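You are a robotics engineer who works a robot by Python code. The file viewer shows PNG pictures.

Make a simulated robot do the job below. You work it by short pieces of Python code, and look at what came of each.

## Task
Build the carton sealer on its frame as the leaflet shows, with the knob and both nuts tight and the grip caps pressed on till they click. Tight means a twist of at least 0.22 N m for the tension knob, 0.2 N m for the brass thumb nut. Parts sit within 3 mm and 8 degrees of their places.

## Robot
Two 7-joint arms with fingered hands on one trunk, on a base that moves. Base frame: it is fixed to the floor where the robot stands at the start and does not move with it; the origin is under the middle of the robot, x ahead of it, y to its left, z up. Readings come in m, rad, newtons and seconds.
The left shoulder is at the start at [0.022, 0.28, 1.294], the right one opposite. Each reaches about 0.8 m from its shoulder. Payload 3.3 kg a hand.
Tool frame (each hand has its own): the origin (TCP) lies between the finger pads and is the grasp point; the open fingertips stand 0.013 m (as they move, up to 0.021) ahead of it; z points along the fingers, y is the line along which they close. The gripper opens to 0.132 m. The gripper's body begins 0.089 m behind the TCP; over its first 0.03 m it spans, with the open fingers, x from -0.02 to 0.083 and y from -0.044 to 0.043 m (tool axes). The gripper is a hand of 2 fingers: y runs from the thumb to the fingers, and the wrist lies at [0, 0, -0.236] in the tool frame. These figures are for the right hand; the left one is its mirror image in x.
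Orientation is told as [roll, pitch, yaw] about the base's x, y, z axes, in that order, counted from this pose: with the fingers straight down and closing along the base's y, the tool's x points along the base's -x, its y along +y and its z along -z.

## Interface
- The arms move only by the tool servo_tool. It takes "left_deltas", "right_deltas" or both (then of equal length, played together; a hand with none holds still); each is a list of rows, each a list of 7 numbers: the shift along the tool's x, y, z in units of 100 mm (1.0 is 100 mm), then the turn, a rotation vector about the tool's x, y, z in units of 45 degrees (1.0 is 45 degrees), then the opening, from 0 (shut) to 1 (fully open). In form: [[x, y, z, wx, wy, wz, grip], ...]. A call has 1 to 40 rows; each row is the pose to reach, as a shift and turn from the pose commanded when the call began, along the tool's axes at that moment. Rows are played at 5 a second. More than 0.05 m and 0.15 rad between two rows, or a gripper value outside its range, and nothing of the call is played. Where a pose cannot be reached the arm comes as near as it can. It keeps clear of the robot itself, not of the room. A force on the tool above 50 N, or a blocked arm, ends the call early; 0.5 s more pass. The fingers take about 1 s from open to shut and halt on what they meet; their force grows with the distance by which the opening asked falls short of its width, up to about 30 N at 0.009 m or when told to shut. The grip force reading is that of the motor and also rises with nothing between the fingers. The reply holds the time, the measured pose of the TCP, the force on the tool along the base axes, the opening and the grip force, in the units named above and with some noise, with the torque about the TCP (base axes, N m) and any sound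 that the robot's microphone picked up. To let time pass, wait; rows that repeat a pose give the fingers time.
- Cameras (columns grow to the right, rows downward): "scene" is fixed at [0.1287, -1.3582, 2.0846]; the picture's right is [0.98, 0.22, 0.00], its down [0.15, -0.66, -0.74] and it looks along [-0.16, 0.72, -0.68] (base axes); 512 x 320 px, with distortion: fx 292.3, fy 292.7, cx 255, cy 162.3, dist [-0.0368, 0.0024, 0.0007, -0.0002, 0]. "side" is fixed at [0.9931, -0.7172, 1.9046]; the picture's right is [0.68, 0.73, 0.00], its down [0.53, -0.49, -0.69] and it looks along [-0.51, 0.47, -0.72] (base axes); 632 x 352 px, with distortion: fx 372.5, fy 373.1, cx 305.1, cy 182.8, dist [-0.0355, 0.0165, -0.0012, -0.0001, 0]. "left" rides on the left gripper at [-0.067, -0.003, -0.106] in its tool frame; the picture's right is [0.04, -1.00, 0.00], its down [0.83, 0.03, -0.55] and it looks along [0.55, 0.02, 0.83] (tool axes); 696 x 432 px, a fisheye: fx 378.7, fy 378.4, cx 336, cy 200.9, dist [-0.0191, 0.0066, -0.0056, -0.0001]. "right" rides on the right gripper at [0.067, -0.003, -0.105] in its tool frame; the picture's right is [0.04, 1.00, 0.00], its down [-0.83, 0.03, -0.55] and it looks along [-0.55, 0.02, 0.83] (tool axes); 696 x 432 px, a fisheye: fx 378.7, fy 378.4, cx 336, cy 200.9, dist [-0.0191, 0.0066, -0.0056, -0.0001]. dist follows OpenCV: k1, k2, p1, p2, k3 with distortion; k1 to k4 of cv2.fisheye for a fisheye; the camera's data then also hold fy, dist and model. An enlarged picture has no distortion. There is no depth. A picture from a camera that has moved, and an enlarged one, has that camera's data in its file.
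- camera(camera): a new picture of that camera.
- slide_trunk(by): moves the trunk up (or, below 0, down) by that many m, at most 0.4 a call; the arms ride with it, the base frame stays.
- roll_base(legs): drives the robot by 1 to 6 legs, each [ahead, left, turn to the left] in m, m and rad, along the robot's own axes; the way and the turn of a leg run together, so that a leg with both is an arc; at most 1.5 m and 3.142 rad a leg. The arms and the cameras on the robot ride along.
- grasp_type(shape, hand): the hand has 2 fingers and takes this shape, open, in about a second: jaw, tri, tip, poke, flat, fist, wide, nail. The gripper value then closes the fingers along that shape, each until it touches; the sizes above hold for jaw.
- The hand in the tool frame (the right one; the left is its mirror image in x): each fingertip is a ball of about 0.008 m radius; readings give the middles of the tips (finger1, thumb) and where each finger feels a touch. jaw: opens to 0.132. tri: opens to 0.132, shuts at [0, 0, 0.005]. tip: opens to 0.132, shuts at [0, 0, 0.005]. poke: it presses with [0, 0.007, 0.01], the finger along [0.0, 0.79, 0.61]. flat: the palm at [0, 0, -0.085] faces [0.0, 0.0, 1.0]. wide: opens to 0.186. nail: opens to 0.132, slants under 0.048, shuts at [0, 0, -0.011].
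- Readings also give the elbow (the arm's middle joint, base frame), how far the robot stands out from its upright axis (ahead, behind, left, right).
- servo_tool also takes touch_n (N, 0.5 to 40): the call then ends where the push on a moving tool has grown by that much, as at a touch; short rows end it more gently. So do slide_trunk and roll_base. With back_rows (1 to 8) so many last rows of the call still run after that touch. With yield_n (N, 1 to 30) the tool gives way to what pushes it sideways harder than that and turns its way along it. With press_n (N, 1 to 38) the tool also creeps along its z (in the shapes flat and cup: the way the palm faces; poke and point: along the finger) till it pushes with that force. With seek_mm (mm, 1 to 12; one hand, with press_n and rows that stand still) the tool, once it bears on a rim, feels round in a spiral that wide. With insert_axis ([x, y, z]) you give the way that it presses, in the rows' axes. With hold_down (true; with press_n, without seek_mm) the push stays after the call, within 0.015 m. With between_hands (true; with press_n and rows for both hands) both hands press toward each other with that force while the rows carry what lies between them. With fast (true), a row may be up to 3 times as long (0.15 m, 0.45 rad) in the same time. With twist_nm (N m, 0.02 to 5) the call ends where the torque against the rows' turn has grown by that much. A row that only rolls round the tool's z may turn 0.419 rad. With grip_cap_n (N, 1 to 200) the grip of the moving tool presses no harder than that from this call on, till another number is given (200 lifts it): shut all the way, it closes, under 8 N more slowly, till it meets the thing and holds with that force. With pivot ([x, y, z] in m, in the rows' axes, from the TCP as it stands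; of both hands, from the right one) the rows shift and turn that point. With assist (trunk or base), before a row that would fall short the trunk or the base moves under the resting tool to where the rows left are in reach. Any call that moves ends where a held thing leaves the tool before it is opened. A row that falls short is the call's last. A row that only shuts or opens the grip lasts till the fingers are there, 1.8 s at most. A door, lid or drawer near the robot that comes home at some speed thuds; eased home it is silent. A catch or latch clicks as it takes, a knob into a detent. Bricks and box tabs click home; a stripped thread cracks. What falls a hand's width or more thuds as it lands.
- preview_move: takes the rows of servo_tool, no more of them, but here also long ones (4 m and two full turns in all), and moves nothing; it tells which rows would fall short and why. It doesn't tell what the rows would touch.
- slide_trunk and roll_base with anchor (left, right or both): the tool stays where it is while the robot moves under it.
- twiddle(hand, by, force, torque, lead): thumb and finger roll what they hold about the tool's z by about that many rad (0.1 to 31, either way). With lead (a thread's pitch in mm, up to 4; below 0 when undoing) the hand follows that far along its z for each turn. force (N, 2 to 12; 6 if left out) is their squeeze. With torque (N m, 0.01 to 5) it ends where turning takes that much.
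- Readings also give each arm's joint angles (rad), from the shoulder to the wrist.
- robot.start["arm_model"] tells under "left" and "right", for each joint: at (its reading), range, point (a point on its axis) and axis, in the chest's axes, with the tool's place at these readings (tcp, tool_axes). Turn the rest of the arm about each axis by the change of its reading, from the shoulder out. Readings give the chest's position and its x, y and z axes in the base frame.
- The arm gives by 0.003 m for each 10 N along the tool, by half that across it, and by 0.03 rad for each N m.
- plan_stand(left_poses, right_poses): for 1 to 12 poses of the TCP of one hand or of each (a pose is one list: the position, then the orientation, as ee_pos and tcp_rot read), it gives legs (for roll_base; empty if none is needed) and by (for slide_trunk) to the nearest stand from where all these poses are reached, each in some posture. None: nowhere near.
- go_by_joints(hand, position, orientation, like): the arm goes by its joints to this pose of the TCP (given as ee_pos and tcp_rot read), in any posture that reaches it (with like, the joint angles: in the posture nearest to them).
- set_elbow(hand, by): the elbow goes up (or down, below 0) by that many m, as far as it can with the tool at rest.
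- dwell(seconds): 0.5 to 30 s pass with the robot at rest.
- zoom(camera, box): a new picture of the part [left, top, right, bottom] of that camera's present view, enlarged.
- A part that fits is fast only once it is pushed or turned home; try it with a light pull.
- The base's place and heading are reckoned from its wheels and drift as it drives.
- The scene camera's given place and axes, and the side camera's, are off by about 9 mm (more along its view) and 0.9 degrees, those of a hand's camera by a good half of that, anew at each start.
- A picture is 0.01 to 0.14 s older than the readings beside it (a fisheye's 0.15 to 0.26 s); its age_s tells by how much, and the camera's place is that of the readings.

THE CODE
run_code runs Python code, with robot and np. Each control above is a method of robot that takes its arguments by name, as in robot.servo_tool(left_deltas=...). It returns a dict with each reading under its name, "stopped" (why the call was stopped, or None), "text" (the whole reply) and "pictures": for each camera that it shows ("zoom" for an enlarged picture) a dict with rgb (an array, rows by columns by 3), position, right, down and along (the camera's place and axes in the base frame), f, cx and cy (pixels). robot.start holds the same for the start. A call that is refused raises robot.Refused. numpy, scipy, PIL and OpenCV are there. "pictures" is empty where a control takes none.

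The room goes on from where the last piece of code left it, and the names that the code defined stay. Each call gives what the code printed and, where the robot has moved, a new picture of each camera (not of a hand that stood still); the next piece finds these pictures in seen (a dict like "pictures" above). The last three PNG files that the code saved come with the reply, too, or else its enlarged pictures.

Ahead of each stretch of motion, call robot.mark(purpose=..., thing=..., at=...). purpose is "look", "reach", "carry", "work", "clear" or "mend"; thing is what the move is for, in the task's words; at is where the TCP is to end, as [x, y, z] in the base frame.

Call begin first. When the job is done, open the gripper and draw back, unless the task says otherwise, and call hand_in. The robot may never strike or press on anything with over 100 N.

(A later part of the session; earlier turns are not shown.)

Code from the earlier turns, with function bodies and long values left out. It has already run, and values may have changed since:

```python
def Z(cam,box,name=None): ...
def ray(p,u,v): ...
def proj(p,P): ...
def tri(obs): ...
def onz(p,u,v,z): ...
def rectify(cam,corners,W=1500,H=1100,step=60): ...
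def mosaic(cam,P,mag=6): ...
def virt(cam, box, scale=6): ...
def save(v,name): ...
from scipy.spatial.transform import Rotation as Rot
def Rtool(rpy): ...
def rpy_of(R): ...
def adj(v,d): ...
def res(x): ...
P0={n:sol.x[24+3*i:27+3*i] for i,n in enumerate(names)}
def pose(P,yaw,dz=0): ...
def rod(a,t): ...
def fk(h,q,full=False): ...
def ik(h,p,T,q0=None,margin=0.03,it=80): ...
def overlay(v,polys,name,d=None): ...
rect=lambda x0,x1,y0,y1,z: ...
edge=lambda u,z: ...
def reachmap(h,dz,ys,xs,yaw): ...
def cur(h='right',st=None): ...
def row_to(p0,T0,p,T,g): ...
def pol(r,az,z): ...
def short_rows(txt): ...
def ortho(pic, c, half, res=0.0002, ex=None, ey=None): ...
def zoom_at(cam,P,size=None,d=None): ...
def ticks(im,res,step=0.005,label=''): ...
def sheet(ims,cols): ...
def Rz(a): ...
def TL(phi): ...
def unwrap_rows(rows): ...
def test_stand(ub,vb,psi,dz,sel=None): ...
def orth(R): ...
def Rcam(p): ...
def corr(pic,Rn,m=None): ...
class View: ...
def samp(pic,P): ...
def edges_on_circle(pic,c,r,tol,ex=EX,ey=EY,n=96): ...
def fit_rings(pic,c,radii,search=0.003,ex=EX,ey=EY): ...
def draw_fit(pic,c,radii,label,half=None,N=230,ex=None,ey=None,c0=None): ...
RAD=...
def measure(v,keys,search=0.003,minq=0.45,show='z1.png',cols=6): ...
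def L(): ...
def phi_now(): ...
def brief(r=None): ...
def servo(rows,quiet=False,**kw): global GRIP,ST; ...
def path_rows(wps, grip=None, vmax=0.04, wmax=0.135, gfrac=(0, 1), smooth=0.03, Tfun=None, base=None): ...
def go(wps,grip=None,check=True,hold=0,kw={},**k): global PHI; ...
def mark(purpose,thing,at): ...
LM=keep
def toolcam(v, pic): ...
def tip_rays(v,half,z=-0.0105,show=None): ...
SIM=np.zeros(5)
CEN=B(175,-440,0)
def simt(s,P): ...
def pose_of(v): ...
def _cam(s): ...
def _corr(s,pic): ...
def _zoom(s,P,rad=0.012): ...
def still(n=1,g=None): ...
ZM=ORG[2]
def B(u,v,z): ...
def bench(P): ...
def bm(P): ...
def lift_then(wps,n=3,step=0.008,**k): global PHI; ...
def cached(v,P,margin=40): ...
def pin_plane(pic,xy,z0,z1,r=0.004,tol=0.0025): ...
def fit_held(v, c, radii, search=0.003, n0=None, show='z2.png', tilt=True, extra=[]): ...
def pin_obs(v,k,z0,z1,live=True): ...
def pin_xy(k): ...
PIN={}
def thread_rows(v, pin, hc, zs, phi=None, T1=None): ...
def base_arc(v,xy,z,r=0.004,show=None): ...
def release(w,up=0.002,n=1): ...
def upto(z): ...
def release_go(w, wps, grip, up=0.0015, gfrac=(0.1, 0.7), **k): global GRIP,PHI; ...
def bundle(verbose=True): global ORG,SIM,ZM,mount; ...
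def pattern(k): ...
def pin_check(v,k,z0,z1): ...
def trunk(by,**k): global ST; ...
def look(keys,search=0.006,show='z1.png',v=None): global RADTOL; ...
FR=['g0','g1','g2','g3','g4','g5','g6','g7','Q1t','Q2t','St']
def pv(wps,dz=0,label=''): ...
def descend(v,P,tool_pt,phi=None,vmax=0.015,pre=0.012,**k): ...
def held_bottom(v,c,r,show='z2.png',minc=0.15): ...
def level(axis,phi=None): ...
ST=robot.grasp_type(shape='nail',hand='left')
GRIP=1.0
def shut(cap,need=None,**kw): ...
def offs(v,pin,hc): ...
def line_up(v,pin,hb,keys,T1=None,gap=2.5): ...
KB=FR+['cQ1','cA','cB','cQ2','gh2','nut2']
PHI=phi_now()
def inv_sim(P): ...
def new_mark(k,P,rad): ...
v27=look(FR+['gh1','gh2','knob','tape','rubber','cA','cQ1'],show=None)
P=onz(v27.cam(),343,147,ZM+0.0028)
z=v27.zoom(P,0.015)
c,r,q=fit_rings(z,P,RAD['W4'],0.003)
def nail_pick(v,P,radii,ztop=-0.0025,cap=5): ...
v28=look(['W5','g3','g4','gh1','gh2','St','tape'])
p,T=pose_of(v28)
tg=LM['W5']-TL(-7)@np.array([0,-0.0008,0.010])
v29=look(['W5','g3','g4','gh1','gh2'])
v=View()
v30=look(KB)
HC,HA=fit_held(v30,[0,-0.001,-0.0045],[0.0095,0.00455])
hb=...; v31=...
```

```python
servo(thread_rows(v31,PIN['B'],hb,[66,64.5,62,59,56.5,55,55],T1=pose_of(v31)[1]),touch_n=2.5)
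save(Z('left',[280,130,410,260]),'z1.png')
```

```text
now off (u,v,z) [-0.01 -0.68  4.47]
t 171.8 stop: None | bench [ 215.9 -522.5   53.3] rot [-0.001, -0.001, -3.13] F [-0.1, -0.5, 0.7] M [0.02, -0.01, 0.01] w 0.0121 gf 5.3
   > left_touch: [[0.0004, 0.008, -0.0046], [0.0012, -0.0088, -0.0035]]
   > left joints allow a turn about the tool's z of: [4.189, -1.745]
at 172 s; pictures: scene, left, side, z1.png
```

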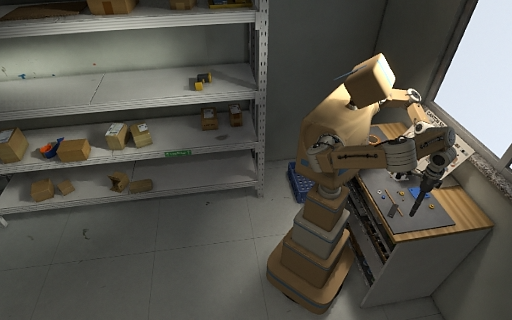

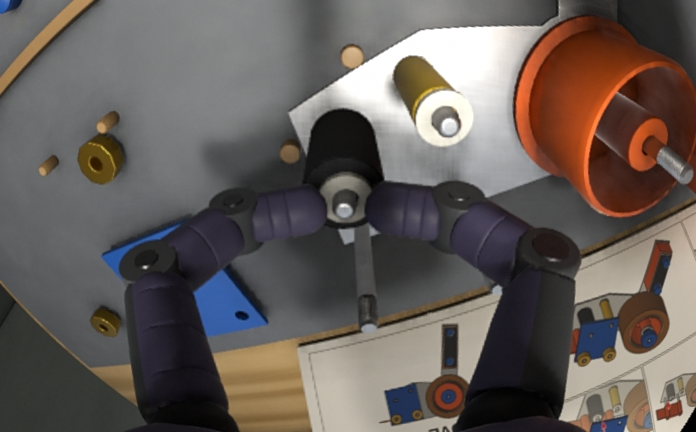

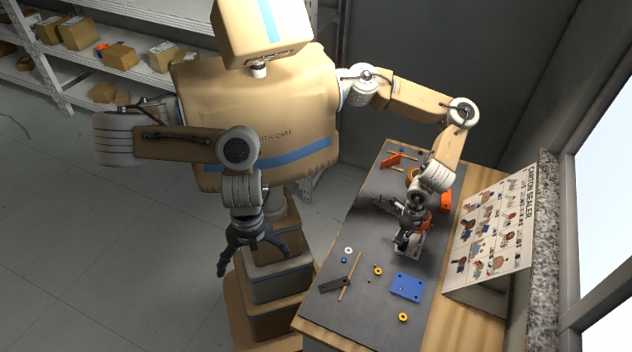

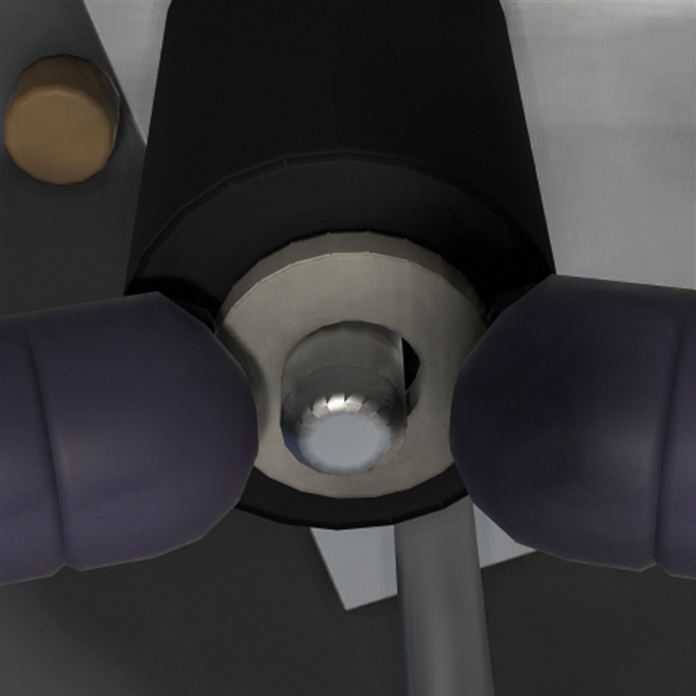

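```python
mark('clear','white washer',upto(100))
release(0.023,0.001)
mark('reach','tape roll',LM['tape']-[0,0,0.01])
go([(upto(110),-20),(B(215,-330,110),-25),(LM['tape']+[0,0,0.05],-30),(LM['tape']+[0,0,0.026],-30)],grip=1.0,gfrac=(0.2,0.85),hold=1)
print(ST['left_fingertips'])
RAD['tape']=[.054,.0379,.0405]
v32=look(['tape','gh1','gh2','g3','g4','knob','rubber','St','shE'])
p,T=pose_of(v32);print(T.T@(LM['tape']-p)*1000,bm(LM['tape']))
```

```text
t 176.7 stop: None | bench [ 195.  -201.9   71.6] rot [0.001, 0.005, 2.977] F [0.4, 0.2, -0.2] M [-0.01, -0.02, 0.03] w 0.1308 gf 0.0
   > left joints allow a turn about the tool's z of: [3.142, -3.142]
[[-0.0006, 0.0743, 0.0053], [-0.0002, -0.075, 0.0047]]
rms 0.50 mount [-2.5  0.  -7.4 -1.6 -5.8 -7.1] view d [ 1.   1.1 -0.3  0.6 -0.  -1.4] last obs {'tape': 0.5, 'gh1': 0.5, 'gh2': 0.3, 'g3': 0.5, 'g4': 0.3, 'knob': 0.2}
[-1.8895 -0.2424 24.1021] [ 194.1 -200.6   47.6]
at 177 s; pictures: scene, left, side, z1.png
```

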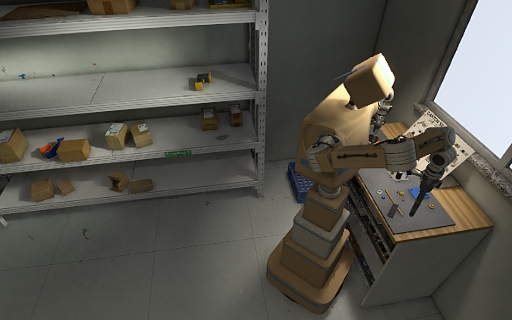

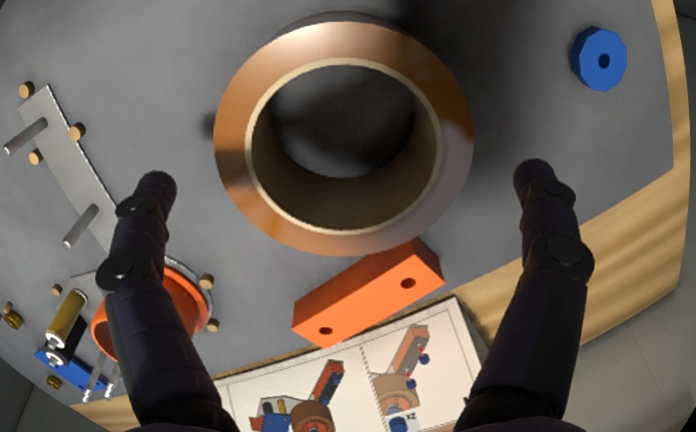

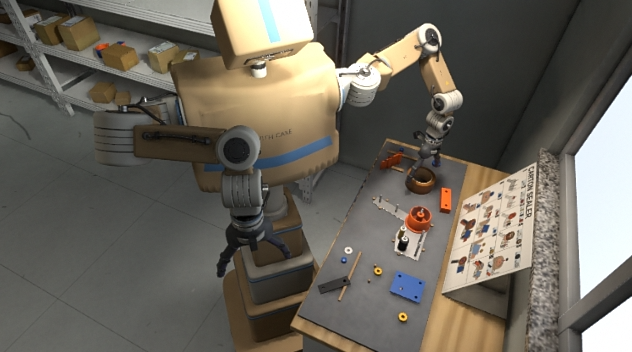

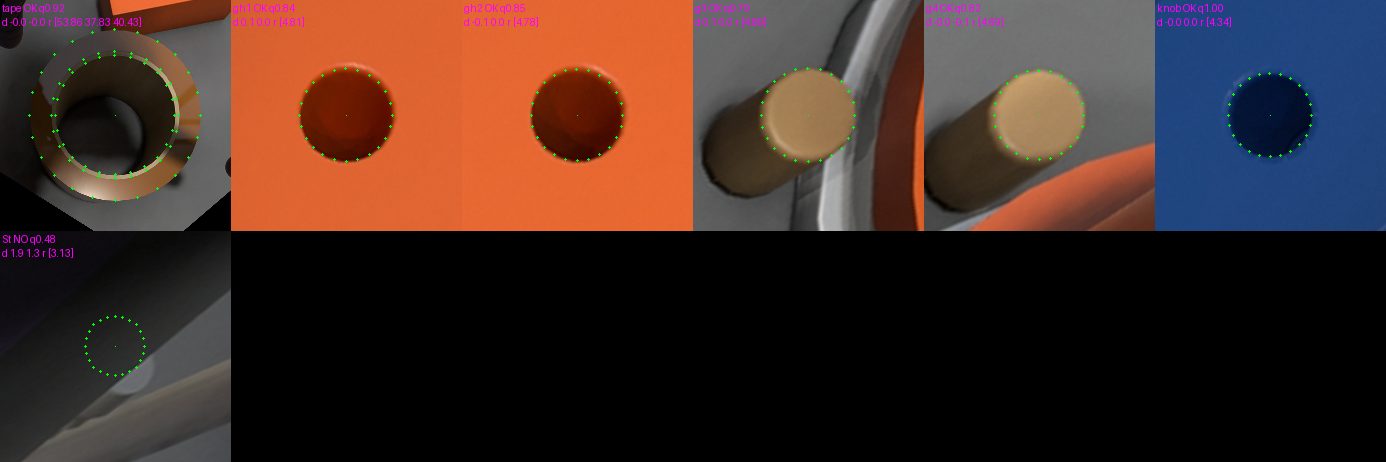

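```python
descend(v32,LM['tape'],[0,-0.0005,-0.009],pre=0.02)
v=View();c,a=fit_held(v,[0,-0.0005,-0.009],[0.0404,0.0378],show=None,tilt=False)
assert np.linalg.norm(c-[0,-0.0005,-0.009])<0.005
if abs(c[0])>0.0012: servo([[c[0]*10,(c[1]+0.0005)*10,0,0,0,0,0.9]])
shut(18);print(ST['left_fingertips'])
mark('carry','tape roll',LM['Sb']+[0,0,0.045])
lift_then([(B(196,-210,120),-31),(B(222,-320,136),-50),(PIN['S']+[0,0,0.053],-60),(PIN['S']+[0,0,0.026],-60)],n=2,smooth=0.015,vmax=0.035)
KS=FR+['cQ1','cA','cB','cQ2','gh1','gh2','steel']
v33=look(KS)
HC,HA=fit_held(v33,[0,-0.001,-0.009],[0.0404,0.0378])
```

```text
t 178.3 stop: None | bench [ 192.5 -201.3   37.5] rot [0.003, 0.003, 2.975] F [0.1, 0.4, -0.4] M [0.01, 0.01, -0.01] w 0.1308 gf 0.0
   > left joints allow a turn about the tool's z of: [3.142, -3.316]
held centre (tool mm) [-0.09 -0.65 -9.34] tilt deg [ 0. -0.] edge -0.019 q 0.83
t 180.2 stop: None | bench [ 192.7 -201.5   37.5] rot [0.003, 0.003, 2.977] F [-0.3, -0.5, 0.9] M [0.03, -0.01, 0.0] w 0.0994 gf 18.3
   > left_mean force: [0.0, -0.39, -0.04]
   > left_touch: [[0.0001, 0.0504, 0.0045], [0.0001, -0.0549, 0.002]]
   > right_mean force: [0.04, 0.13, -0.21]
   > left joints allow a turn about the tool's z of: [3.142, -3.316]
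[[-0.0002, 0.0567, 0.0051], [-0.0006, -0.0604, 0.0051]]
t 183.4 stop: None | bench [ 236.1 -394.4  111.4] rot [-0.002, -0.002, 2.451] F [1.2, 1.6, -1.8] M [-0.01, -0.01, 0.0] w 0.0992 gf 17.6
   > left_touch: [[0.0004, 0.0507, 0.005], [0.0001, -0.0546, 0.0013]]
   > left joints allow a turn about the tool's z of: [3.142, -2.618]
rms 0.50 mount [-2.5  0.  -7.4 -1.6 -5.7 -7. ] view d [-0.3 -0.  -0.  -0.1 -1.1 -0.8] last obs {'Q2t': 0.6, 'St': 0.3, 'cQ1': 0.3, 'cA': 0.3, 'cB': 0.2, 'cQ2': 0.5, 'gh2': 0.2, 'steel': 0.2}
held centre (tool mm) [ 0.14 -1.81 -9.21] tilt deg [ 0.  -0.1] edge -0.012 q 0.93
at 183 s; pictures: scene, left, side, z1.png, z2.png
```

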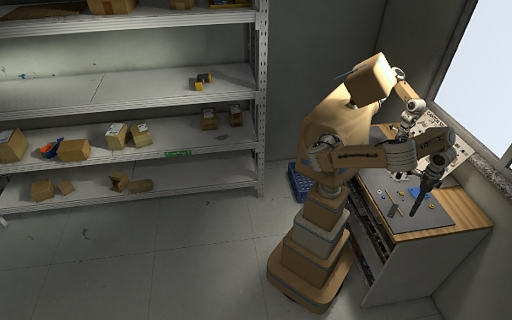

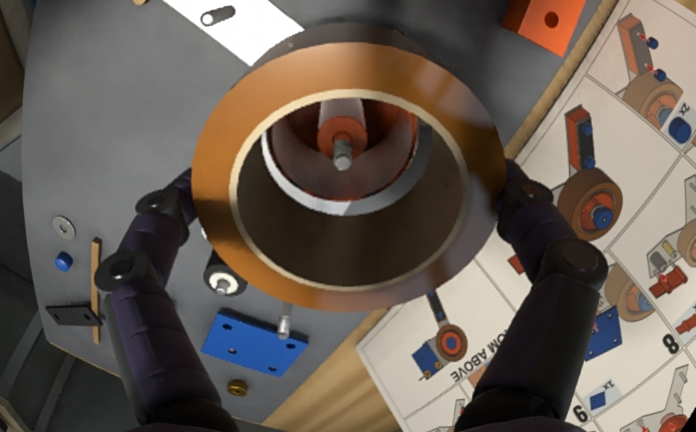

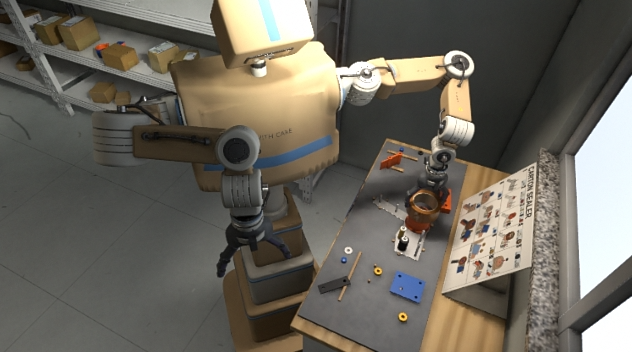

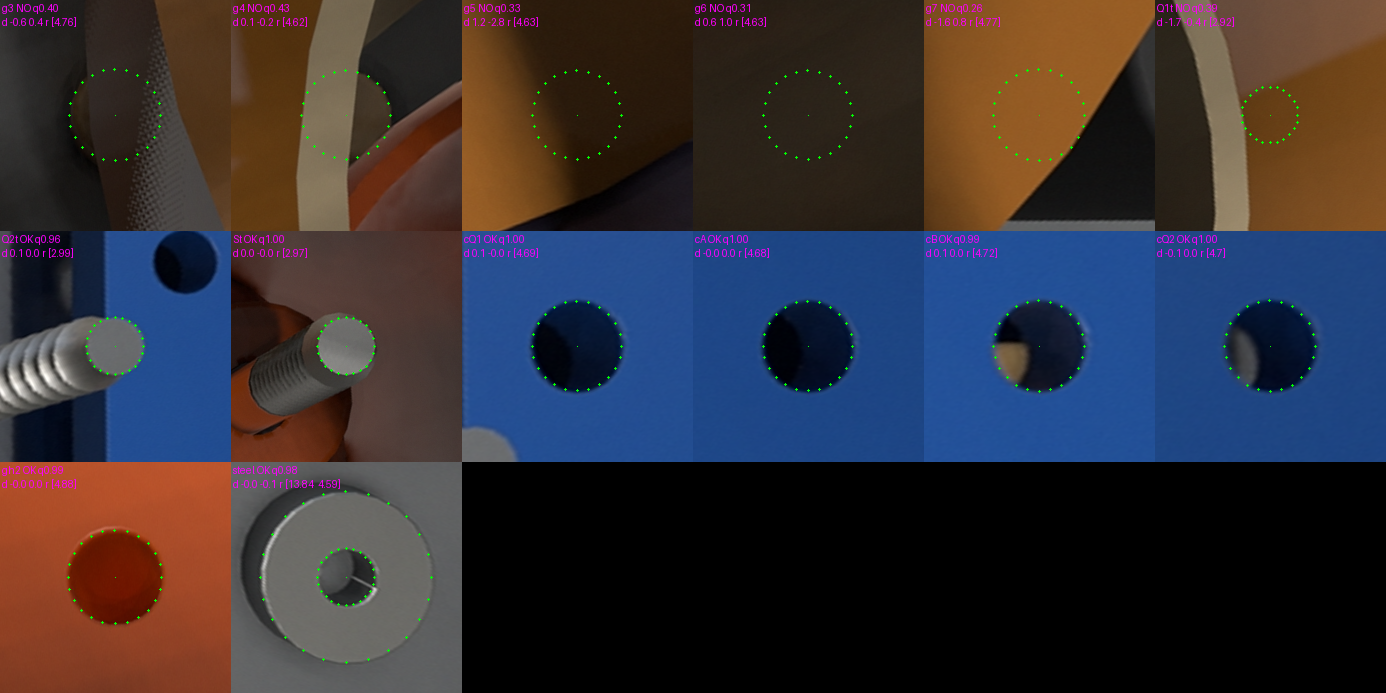

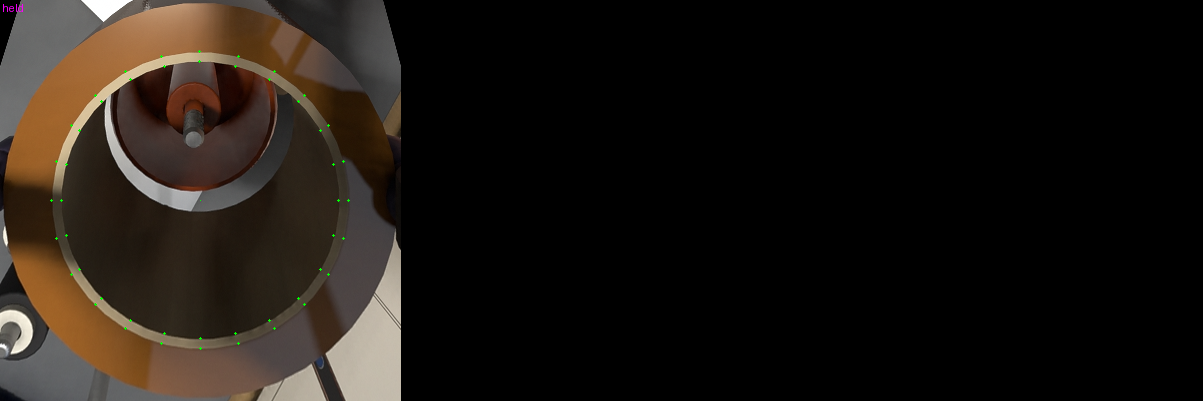

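```python
hb=HC+[0,0,0.0477]
hubtop=PIN['S'].copy();hubtop[2]=ZM+0.0585
v34=line_up(v33,hubtop,hb,KS,gap=3.5)
servo(thread_rows(v34,PIN['S'],hb,[60,57,54,50,44,36,28,20,14,11,9,8,8],T1=pose_of(v34)[1]),touch_n=5)
```

```text
now off (u,v,z) [ 0.5   3.36 12.85]
t 184.8 stop: None | bench [ 234.2 -398.9  101.2] rot [-0.002, -0.001, 2.46] F [0.3, -0.1, -2.2] M [0.02, 0.01, -0.01] w 0.0992 gf 17.5
   > left_touch: [[0.0003, 0.0504, 0.0051], [-0.0001, -0.0551, 0.0019]]
   > left joints allow a turn about the tool's z of: [3.142, -2.618]
rms 0.49 mount [-2.4  0.  -7.5 -1.7 -5.7 -7.1] view d [ 0.9  0.8 -0.7  0.2 -0.5  0.1] last obs {'Q2t': 0.6, 'St': 0.3, 'cQ1': 0.2, 'cA': 0.2, 'cB': 0.3, 'cQ2': 0.4, 'gh2': 0.3, 'steel': 0.2}
left over [ 0.65 -0.29  4.05]
now off (u,v,z) [  0.72  -0.32 -20.74]
t 188.5 stop: stopped in row 13 (left hand): the force on the tool changed by as much as was asked; the commanded pose now lies on the row's line, as far along as the tool got | bench [ 237.1 -399.3   49.1] rot [0.0, -0.001, 2.46] F [-0.3, -0.9, 0.4] M [0.01, 0.02, 0.0] w 0.0989 gf 18.2
   > left_touch: [[-0.0005, 0.0515, 0.0057], [-0.0001, -0.0549, 0.0021]]
   > left joints allow a turn about the tool's z of: [3.142, -2.793]
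   > stopped in row 13 (left hand): the force on the tool changed by as much as was asked; the commanded pose now lies on the row's line, as far along as the tool got
at 188 s; pictures: scene, left, side, z1.png
```

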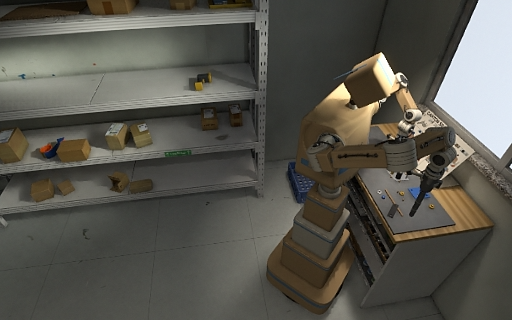

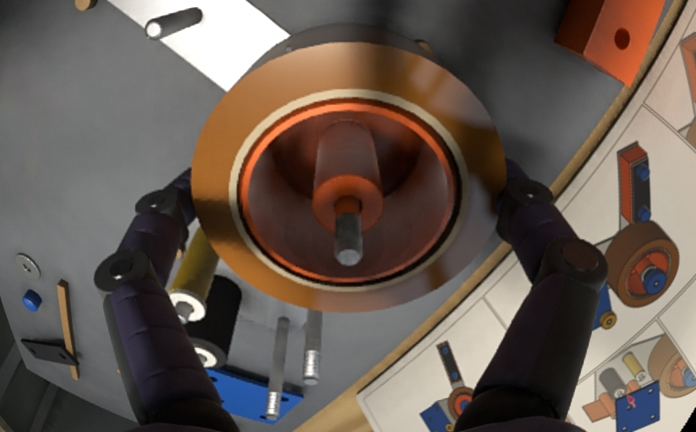

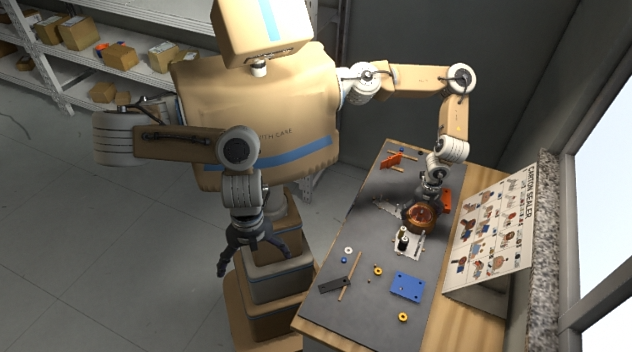

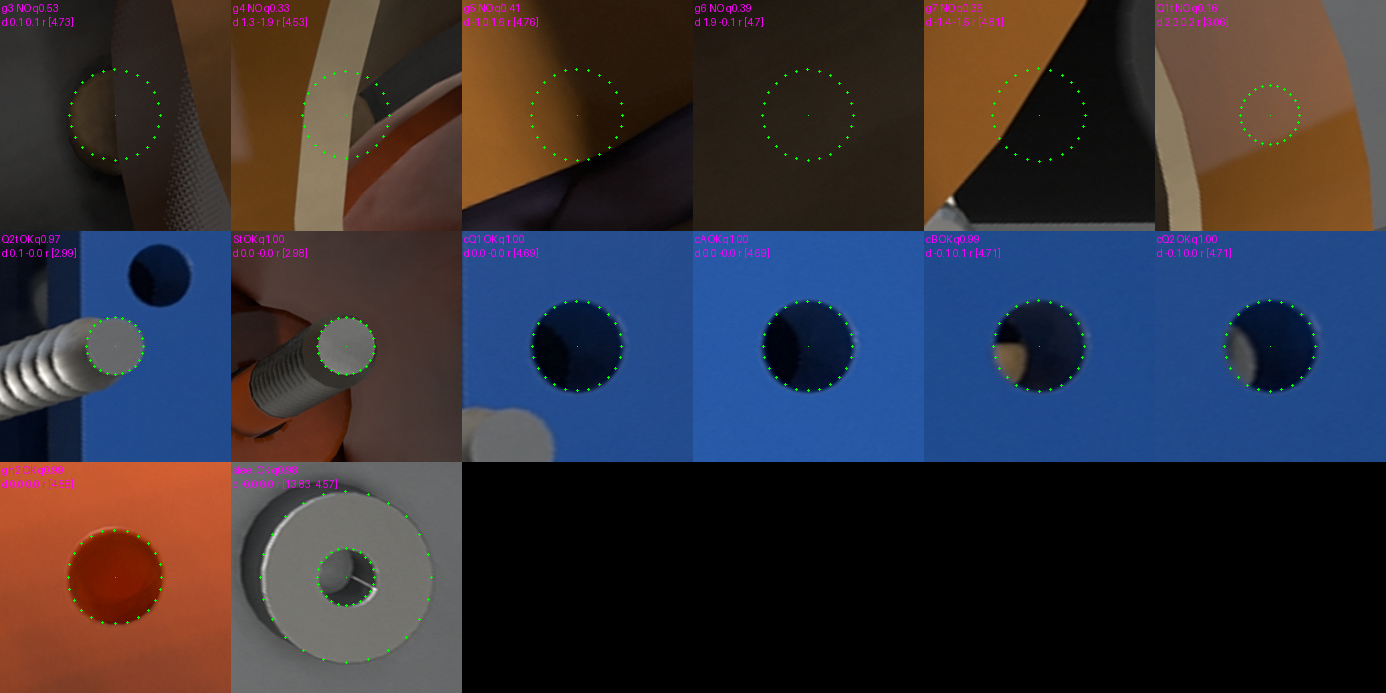

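```python
mark('clear','tape roll',upto(108))
release(0.122,0.0)
mark('reach','steel washer',LM['steel'])
print(bm(LM['steel']),bm(LM['capR']))
go([(upto(112),-60),(B(170,-520,108),-50),(LM['steel']+[0,0,0.06],-41),(LM['steel']+[0,0,0.022],-41)],grip=0.039/0.132,gfrac=(0.25,0.8),hold=1)
RAD['steel']=[.01385,.0046]
v35=look(['steel','bp1','bp2','nut1','nut2','cA','cB','cQ1','cQ2','g5','g7'])
p,T=pose_of(v35);print(T.T@(LM['steel']-p)*1000,bm(LM['steel']))
save(Z('left',[270,100,420,250]),'z2.png')
```

```text
[  59.5 -607.8    2.9] [  60.5 -652.    11.7]
t 192.5 stop: None | bench [  56.3 -606.6   23.9] rot [-0.004, 0.0, 2.784] F [-0.7, 0.7, -1.2] M [0.01, 0.01, 0.01] w 0.0389 gf 0.1
   > left joints allow a turn about the tool's z of: [4.712, -1.396]
rms 0.49 mount [-2.4  0.  -7.4 -1.7 -5.8 -6.9] view d [ 1.1  0.1 -0.2 -0.3 -0.1  1.6] last obs {'steel': 0.2, 'cB': 0.7, 'g5': 0.3}
[ 2.2313 -0.2792 21.562 ] [  59.3 -607.8    3. ]
at 193 s; pictures: scene, left, side, z1.png, z2.png
```

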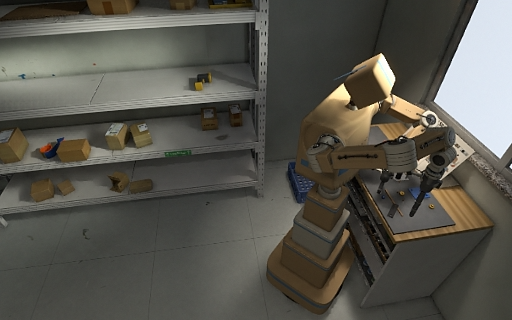

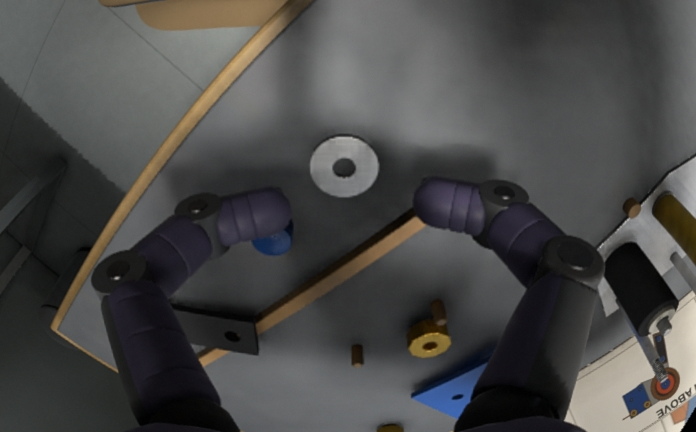

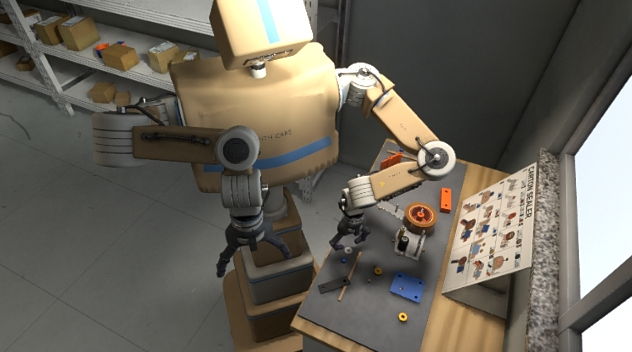

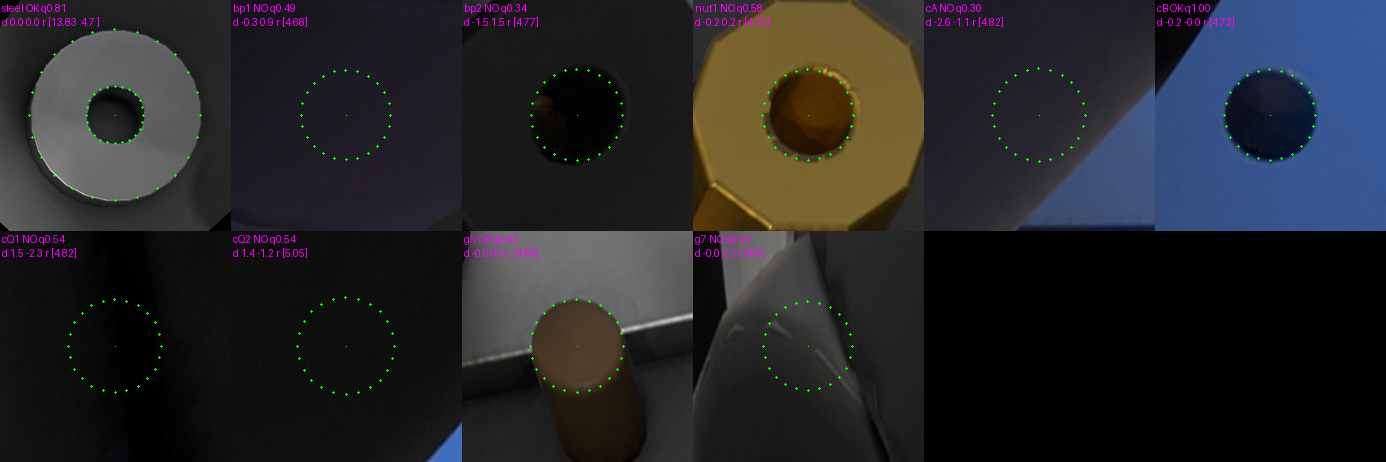

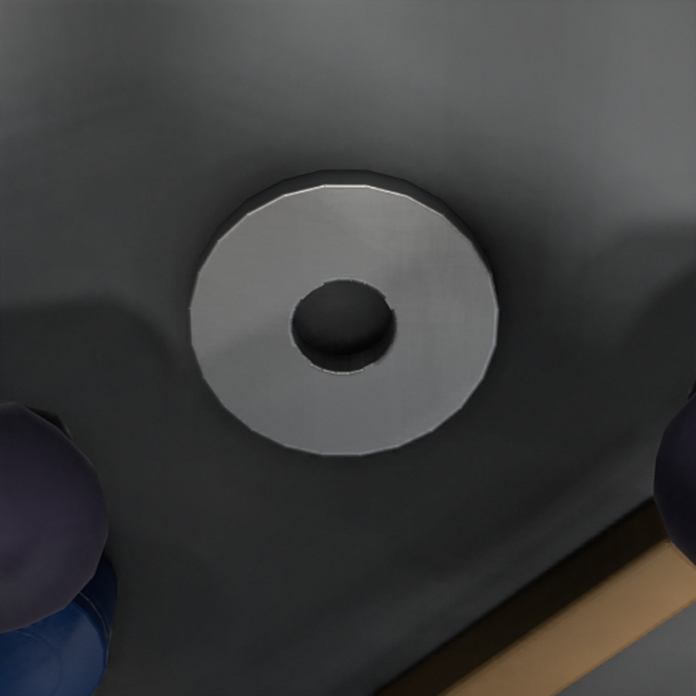

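```python
nail_pick(v35,LM['steel'],[0.01385,0.00465],ztop=-0.002)
servo(still(3,0.0),press_n=3)
mark('carry','steel washer',PIN['S']-[0,0,0.025])
servo([[0,0,-0.06*(i+1),0,0,0,0] for i in range(2)])
v=View();HC,HA=fit_held(v,[0,-0.001,-0.0045],[0.01385,0.00465])
save(Z('left',[270,125,420,275]),'z3.png')
```

```text
t 193.8 stop: None | bench [  58.4 -608.3    0.5] rot [0.002, 0.005, 2.785] F [0.2, 0.5, 0.9] M [-0.03, 0.03, -0.03] w 0.0394 gf 0.1
   > left joints allow a turn about the tool's z of: [4.712, -1.571]
held centre (tool mm) [-0.78 -1.01 -0.73] tilt deg [ 0. -0.] edge -0.014 q 0.84
t 194.8 stop: None | bench [  58.4 -609.3   -2.5] rot [0.002, 0.005, 2.785] F [0.7, 0.1, 1.0] M [0.05, -0.02, -0.01] w 0.0397 gf 0.0
   > left_mean force: [0.24, 0.24, 0.08]
   > left_touch: [-, [0.0001, -0.0289, -0.0026]]
   > right_mean force: [-0.27, -0.18, 0.03]
   > left joints allow a turn about the tool's z of: [4.712, -1.571]
t 196.3 stop: None | bench [  58.4 -607.6   -3.3] rot [0.002, 0.005, 2.783] F [0.6, 1.4, 4.1] M [0.06, -0.01, 0.0] w 0.0205 gf 4.9
   > left_mean force: [-0.21, 0.09, 2.41]
   > left_touch: [[0.0007, 0.0093, -0.0057], [-0.0018, -0.0193, -0.0052]]
   > right_mean force: [0.01, -0.08, -0.1]
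   > left joints allow a turn about the tool's z of: [4.712, -1.571]
t 197.1 stop: None | bench [  58.2 -607.6   -3. ] rot [0.002, 0.005, 2.785] F [0.9, 0.9, 2.4] M [0.01, 0.02, -0.02] w 0.02 gf 4.9
   > left_mean force: [0.64, 0.95, 3.91]
   > left_touch: [[0.0009, 0.0093, -0.0053], [-0.0024, -0.018, -0.0054]]
   > right_mean force: [0.0, 0.0, 0.22]
   > left joints allow a turn about the tool's z of: [4.712, -1.571]
t 198.1 stop: None | bench [  57.4 -608.4    7.9] rot [0.004, 0.005, 2.785] F [0.1, -0.4, 0.5] M [-0.01, 0.03, 0.01] w 0.0191 gf 4.8
   > left_touch: [[0.002, 0.01, -0.0045], [-0.0021, -0.0176, -0.004]]
   > left joints allow a turn about the tool's z of: [4.712, -1.396]
held centre (tool mm) [-0.72 -4.21 -4.54] tilt deg [ 0.7 -0.9] edge 0.041 q 0.67
at 198 s; pictures: scene, left, side, z2.png, z3.png
```

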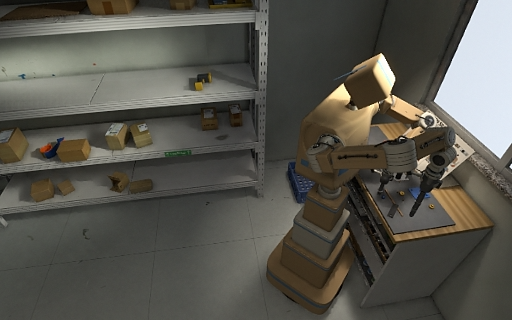

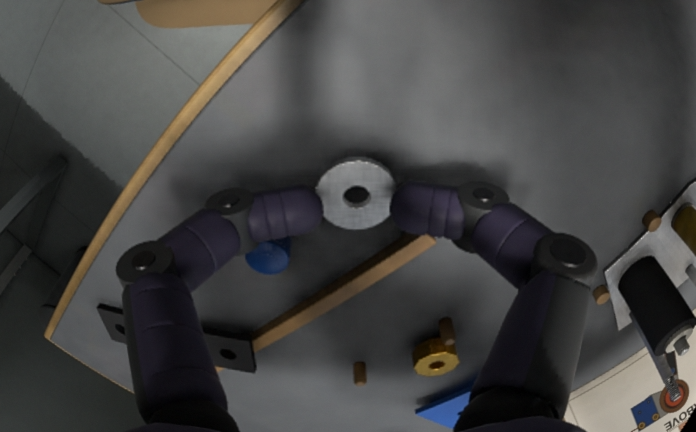

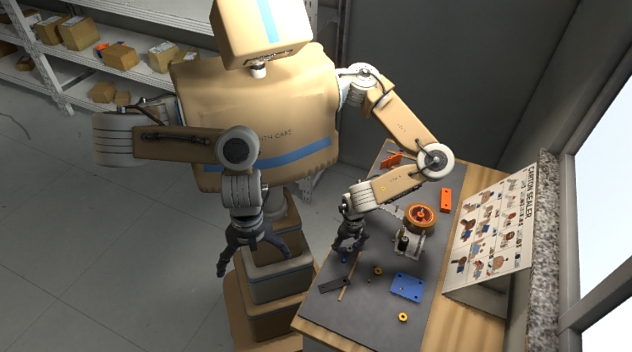

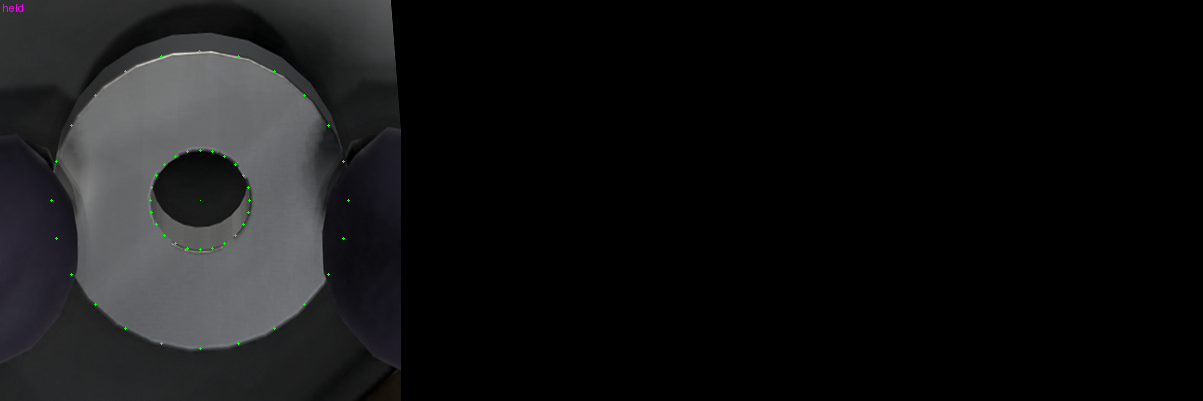

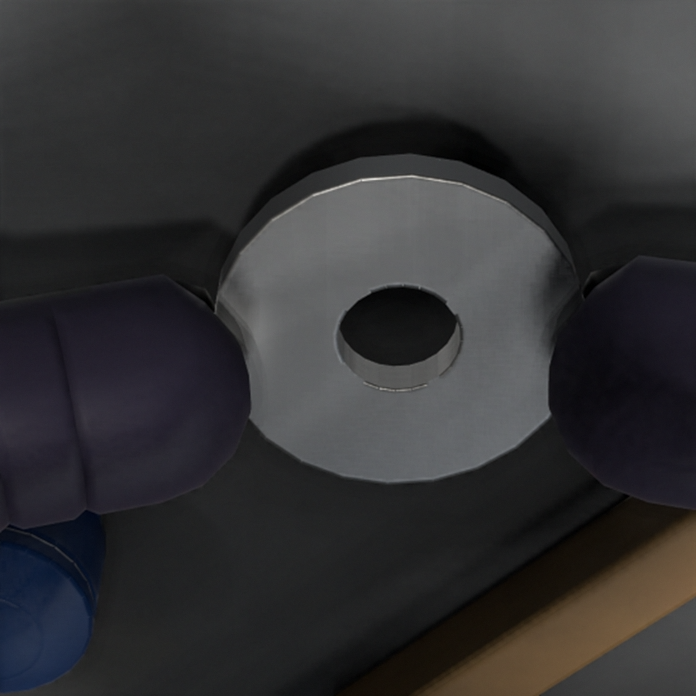

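```python
go([(upto(70),-41),(B(140,-540,108),-45),(B(228,-420,106),-45),(PIN['S']+[0,0,0.014]-TL(-45)@np.array([0,-0.003,0]),-45)],smooth=0.025,vmax=0.028,hold=1)
assert ST['stopped'] is None and 'left_touch' in ST['text']
KS=FR+['cQ1','cA','cB','cQ2','gh1','gh2']
v36=look(KS)
HC,HA=fit_held(v36,HC,[0.01385,0.00465])
if np.abs(np.degrees(HA)).max()<6:
    hb=HC+[0,0,0.003];v37=line_up(v36,PIN['S'],hb,KS,gap=3.5)
    HC,HA=fit_held(v37,HC,[0.01385,0.00465]);hb=HC+[0,0,0.003];print(offs(v37,PIN['S'],hb))
```

```text
t 201.4 stop: None | bench [ 236.3 -399.2   97.9] rot [-0.001, -0.005, 2.716] F [0.7, 0.0, 1.0] M [-0.02, -0.01, 0.0] w 0.0171 gf 5.2
   > left_touch: [[0.0007, 0.0086, -0.0026], [0.0022, -0.0167, -0.0029]]
   > left joints allow a turn about the tool's z of: [3.491, -2.443]
rms 0.49 mount [-2.4  0.  -7.4 -1.7 -5.8 -7. ] view d [-0.4 -0.1 -0.3 -1.6  0.5  0.5] last obs {'g5': 0.3, 'g6': 0.2, 'Q1t': 0.3, 'Q2t': 0.2, 'cQ1': 0.7, 'gh2': 0.5}
held centre (tool mm) [-2.94 -4.26 -1.83] tilt deg [0.1 4.5] edge -0.056 q 0.77
now off (u,v,z) [ 1.11  1.76 14.19]
t 202.3 stop: None | bench [ 236.4 -401.7   86.3] rot [-0.001, -0.005, 2.717] F [0.2, -0.2, 0.0] M [0.02, 0.0, -0.02] w 0.0171 gf 5.2
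   > left_touch: [[0.0, 0.0092, -0.0035], [0.0024, -0.0174, -0.0027]]
   > left joints allow a turn about the tool's z of: [3.491, -2.443]
rms 0.49 mount [-2.4  0.  -7.4 -1.7 -5.8 -7. ] view d [-0.   0.6 -0.3  0.5 -0.5  0.5] last obs {'g5': 0.0, 'g6': 1.0, 'Q1t': 0.3, 'Q2t': 0.2, 'cQ1': 0.3, 'gh2': 0.2}
left over [0.37 0.72 2.35]
held centre (tool mm) [-2.95 -4.28 -1.88] tilt deg [0.5 5.3] edge -0.055 q 0.7
[0.4044 0.7433 2.3638]
at 202 s; pictures: scene, left, side, z1.png, z2.png
```

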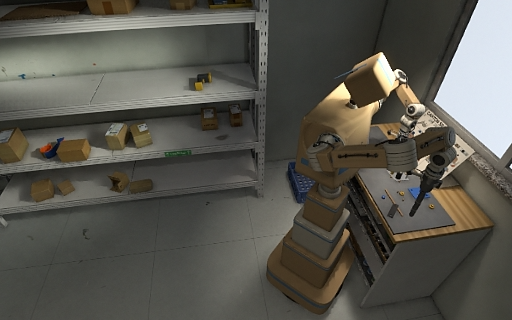

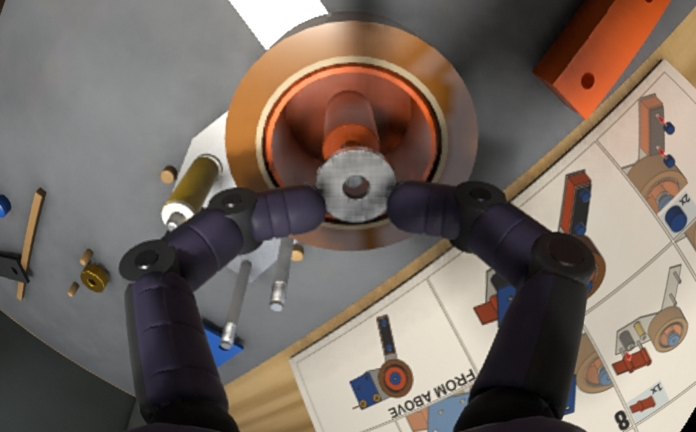

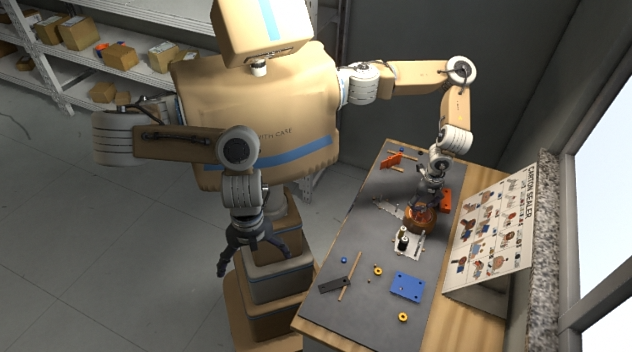

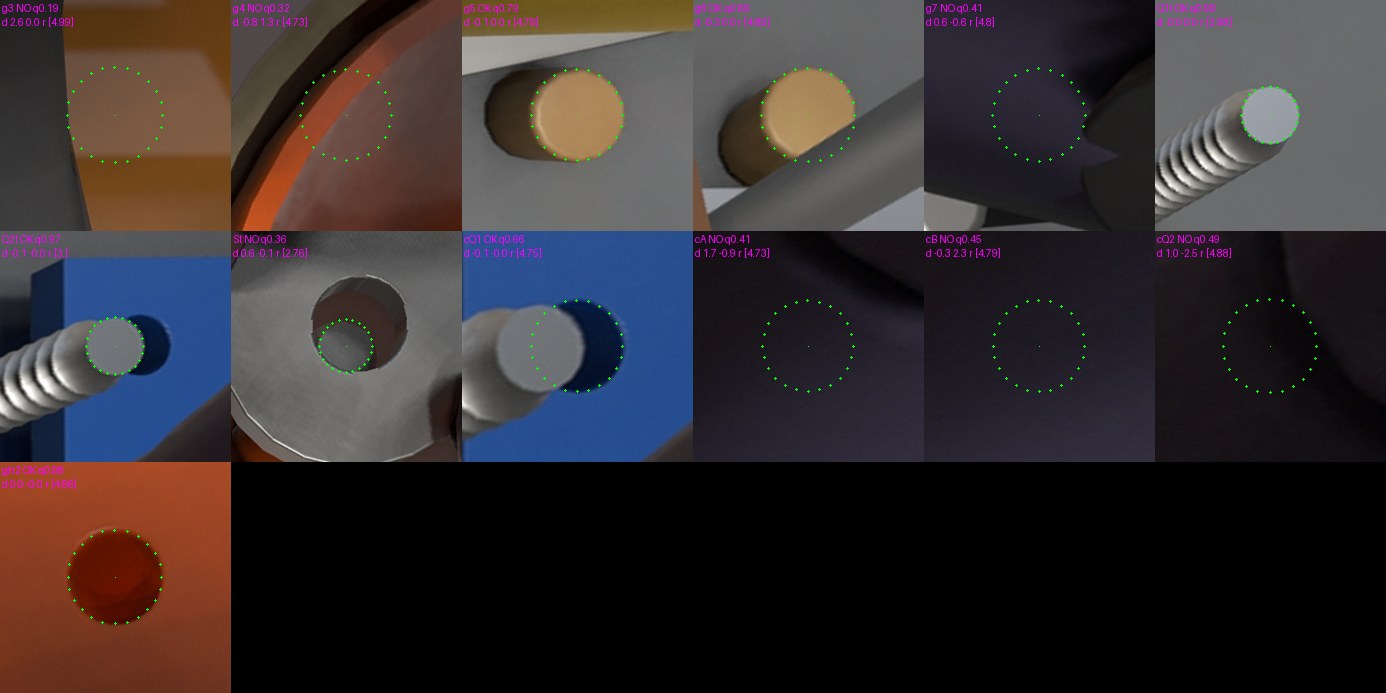

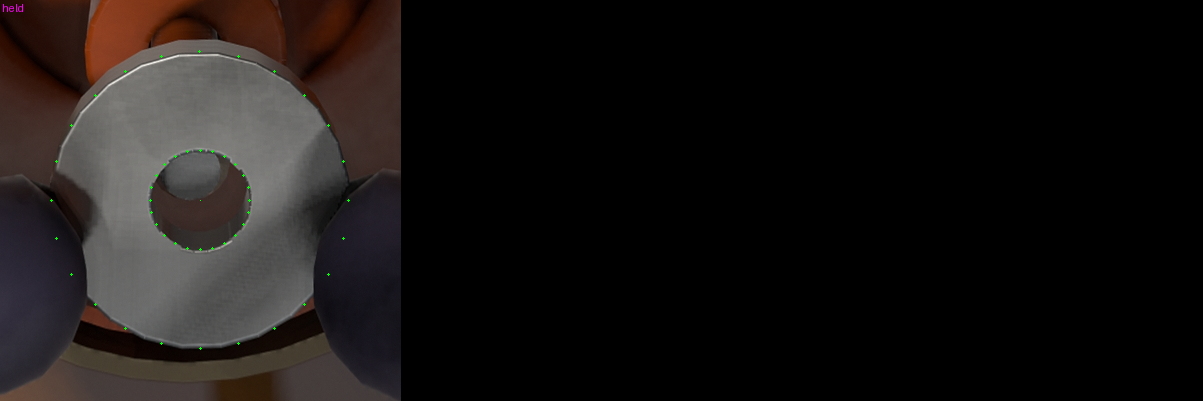

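```python
ax=Rot.from_rotvec([HA[0],HA[1],0]).as_matrix()[:,2];hb=HC+ax*0.0025
servo(thread_rows(v37,PIN['S'],hb,[84.5,82.5,80,76,71,66,62,60,59.5,59.5],T1=pose_of(v37)[1]),touch_n=2.5)
save(Z('left',[270,115,430,275]),'z1.png')
```

```text
now off (u,v,z) [0.59 0.59 2.87]
t 204.5 stop: None | bench [ 235.  -402.7   59.5] rot [-0.003, -0.003, 2.717] F [0.7, 0.8, -0.2] M [0.01, 0.0, -0.01] w 0.017 gf 5.0
   > left_touch: [[0.001, 0.0094, -0.0027], [0.0011, -0.0171, -0.0028]]
   > left joints allow a turn about the tool's z of: [3.316, -2.443]
at 205 s; pictures: scene, left, side, z1.png
```

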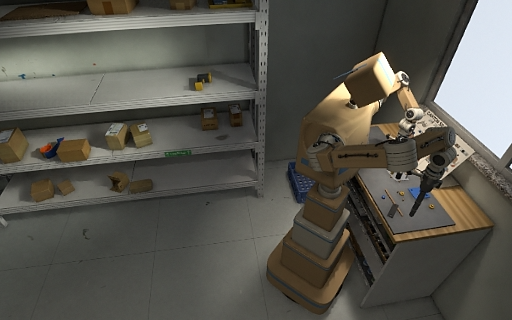

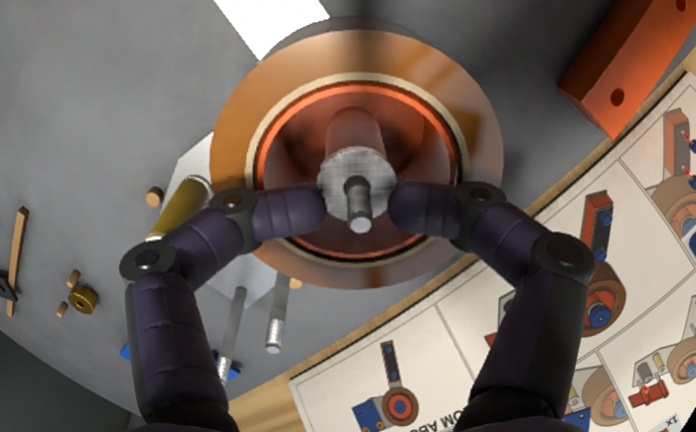

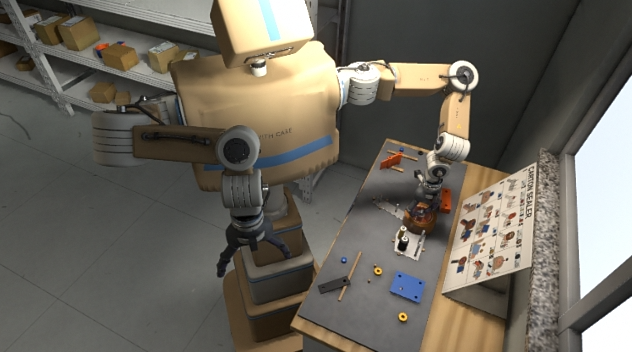

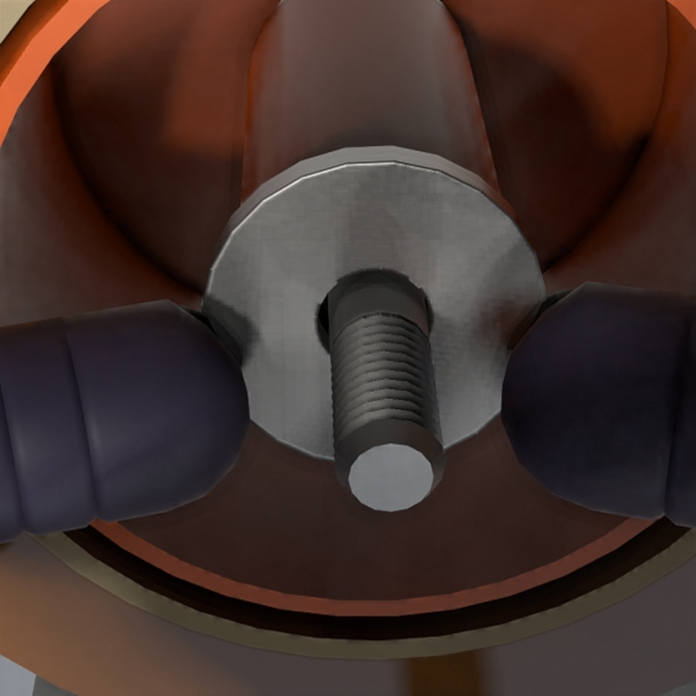

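```python
mark('clear','steel washer',upto(100))
release(0.036,0.001)
mark('reach','rubber ring',LM['rubber'])
print(bm(LM['rubber']))
go([(upto(108),-45),(B(235,-280,108),-5),(LM['rubber']+[0,0,0.07],65),(LM['rubber']+[0,0,0.022],65)],grip=0.033/0.132,gfrac=(0.25,0.8),hold=1)
v38=look(['rubber','knob','shE','shM'])
p,T=pose_of(v38);print(T.T@(LM['rubber']-p)*1000,bm(LM['rubber']))
c,a=fit_held(v38,T.T@(LM['rubber']-p),[0.0109,0.00455],tilt=False);print(bm(p+T@c))
save(Z('left',[270,100,420,250]),'z3.png')
```

```text
[154.4 -18.4   8.5]
t 209.7 stop: None | bench [155.  -17.9  28.3] rot [0.004, -0.003, -1.656] F [-0.1, -0.6, -0.1] M [0.0, 0.02, 0.0] w 0.0346 gf 0.0
   > left joints allow a turn about the tool's z of: [4.014, -3.665]
rms 0.49 mount [-2.3  0.  -7.6 -1.6 -5.8 -6.9] view d [-0.3 -1.3 -0.5 -0.6 -0.2  0.5] last obs {'rubber': 0.5, 'knob': 0.3}
[-1.4779 -2.203  18.657 ] [154.6 -18.1   8.4]
held centre (tool mm) [-1.22 -2.22 19.06] tilt deg [-0.  0.] edge 0.004 q 0.76
[154.7 -17.9   8. ]
at 210 s; pictures: scene, left, side, z1.png, z2.png, z3.png
```

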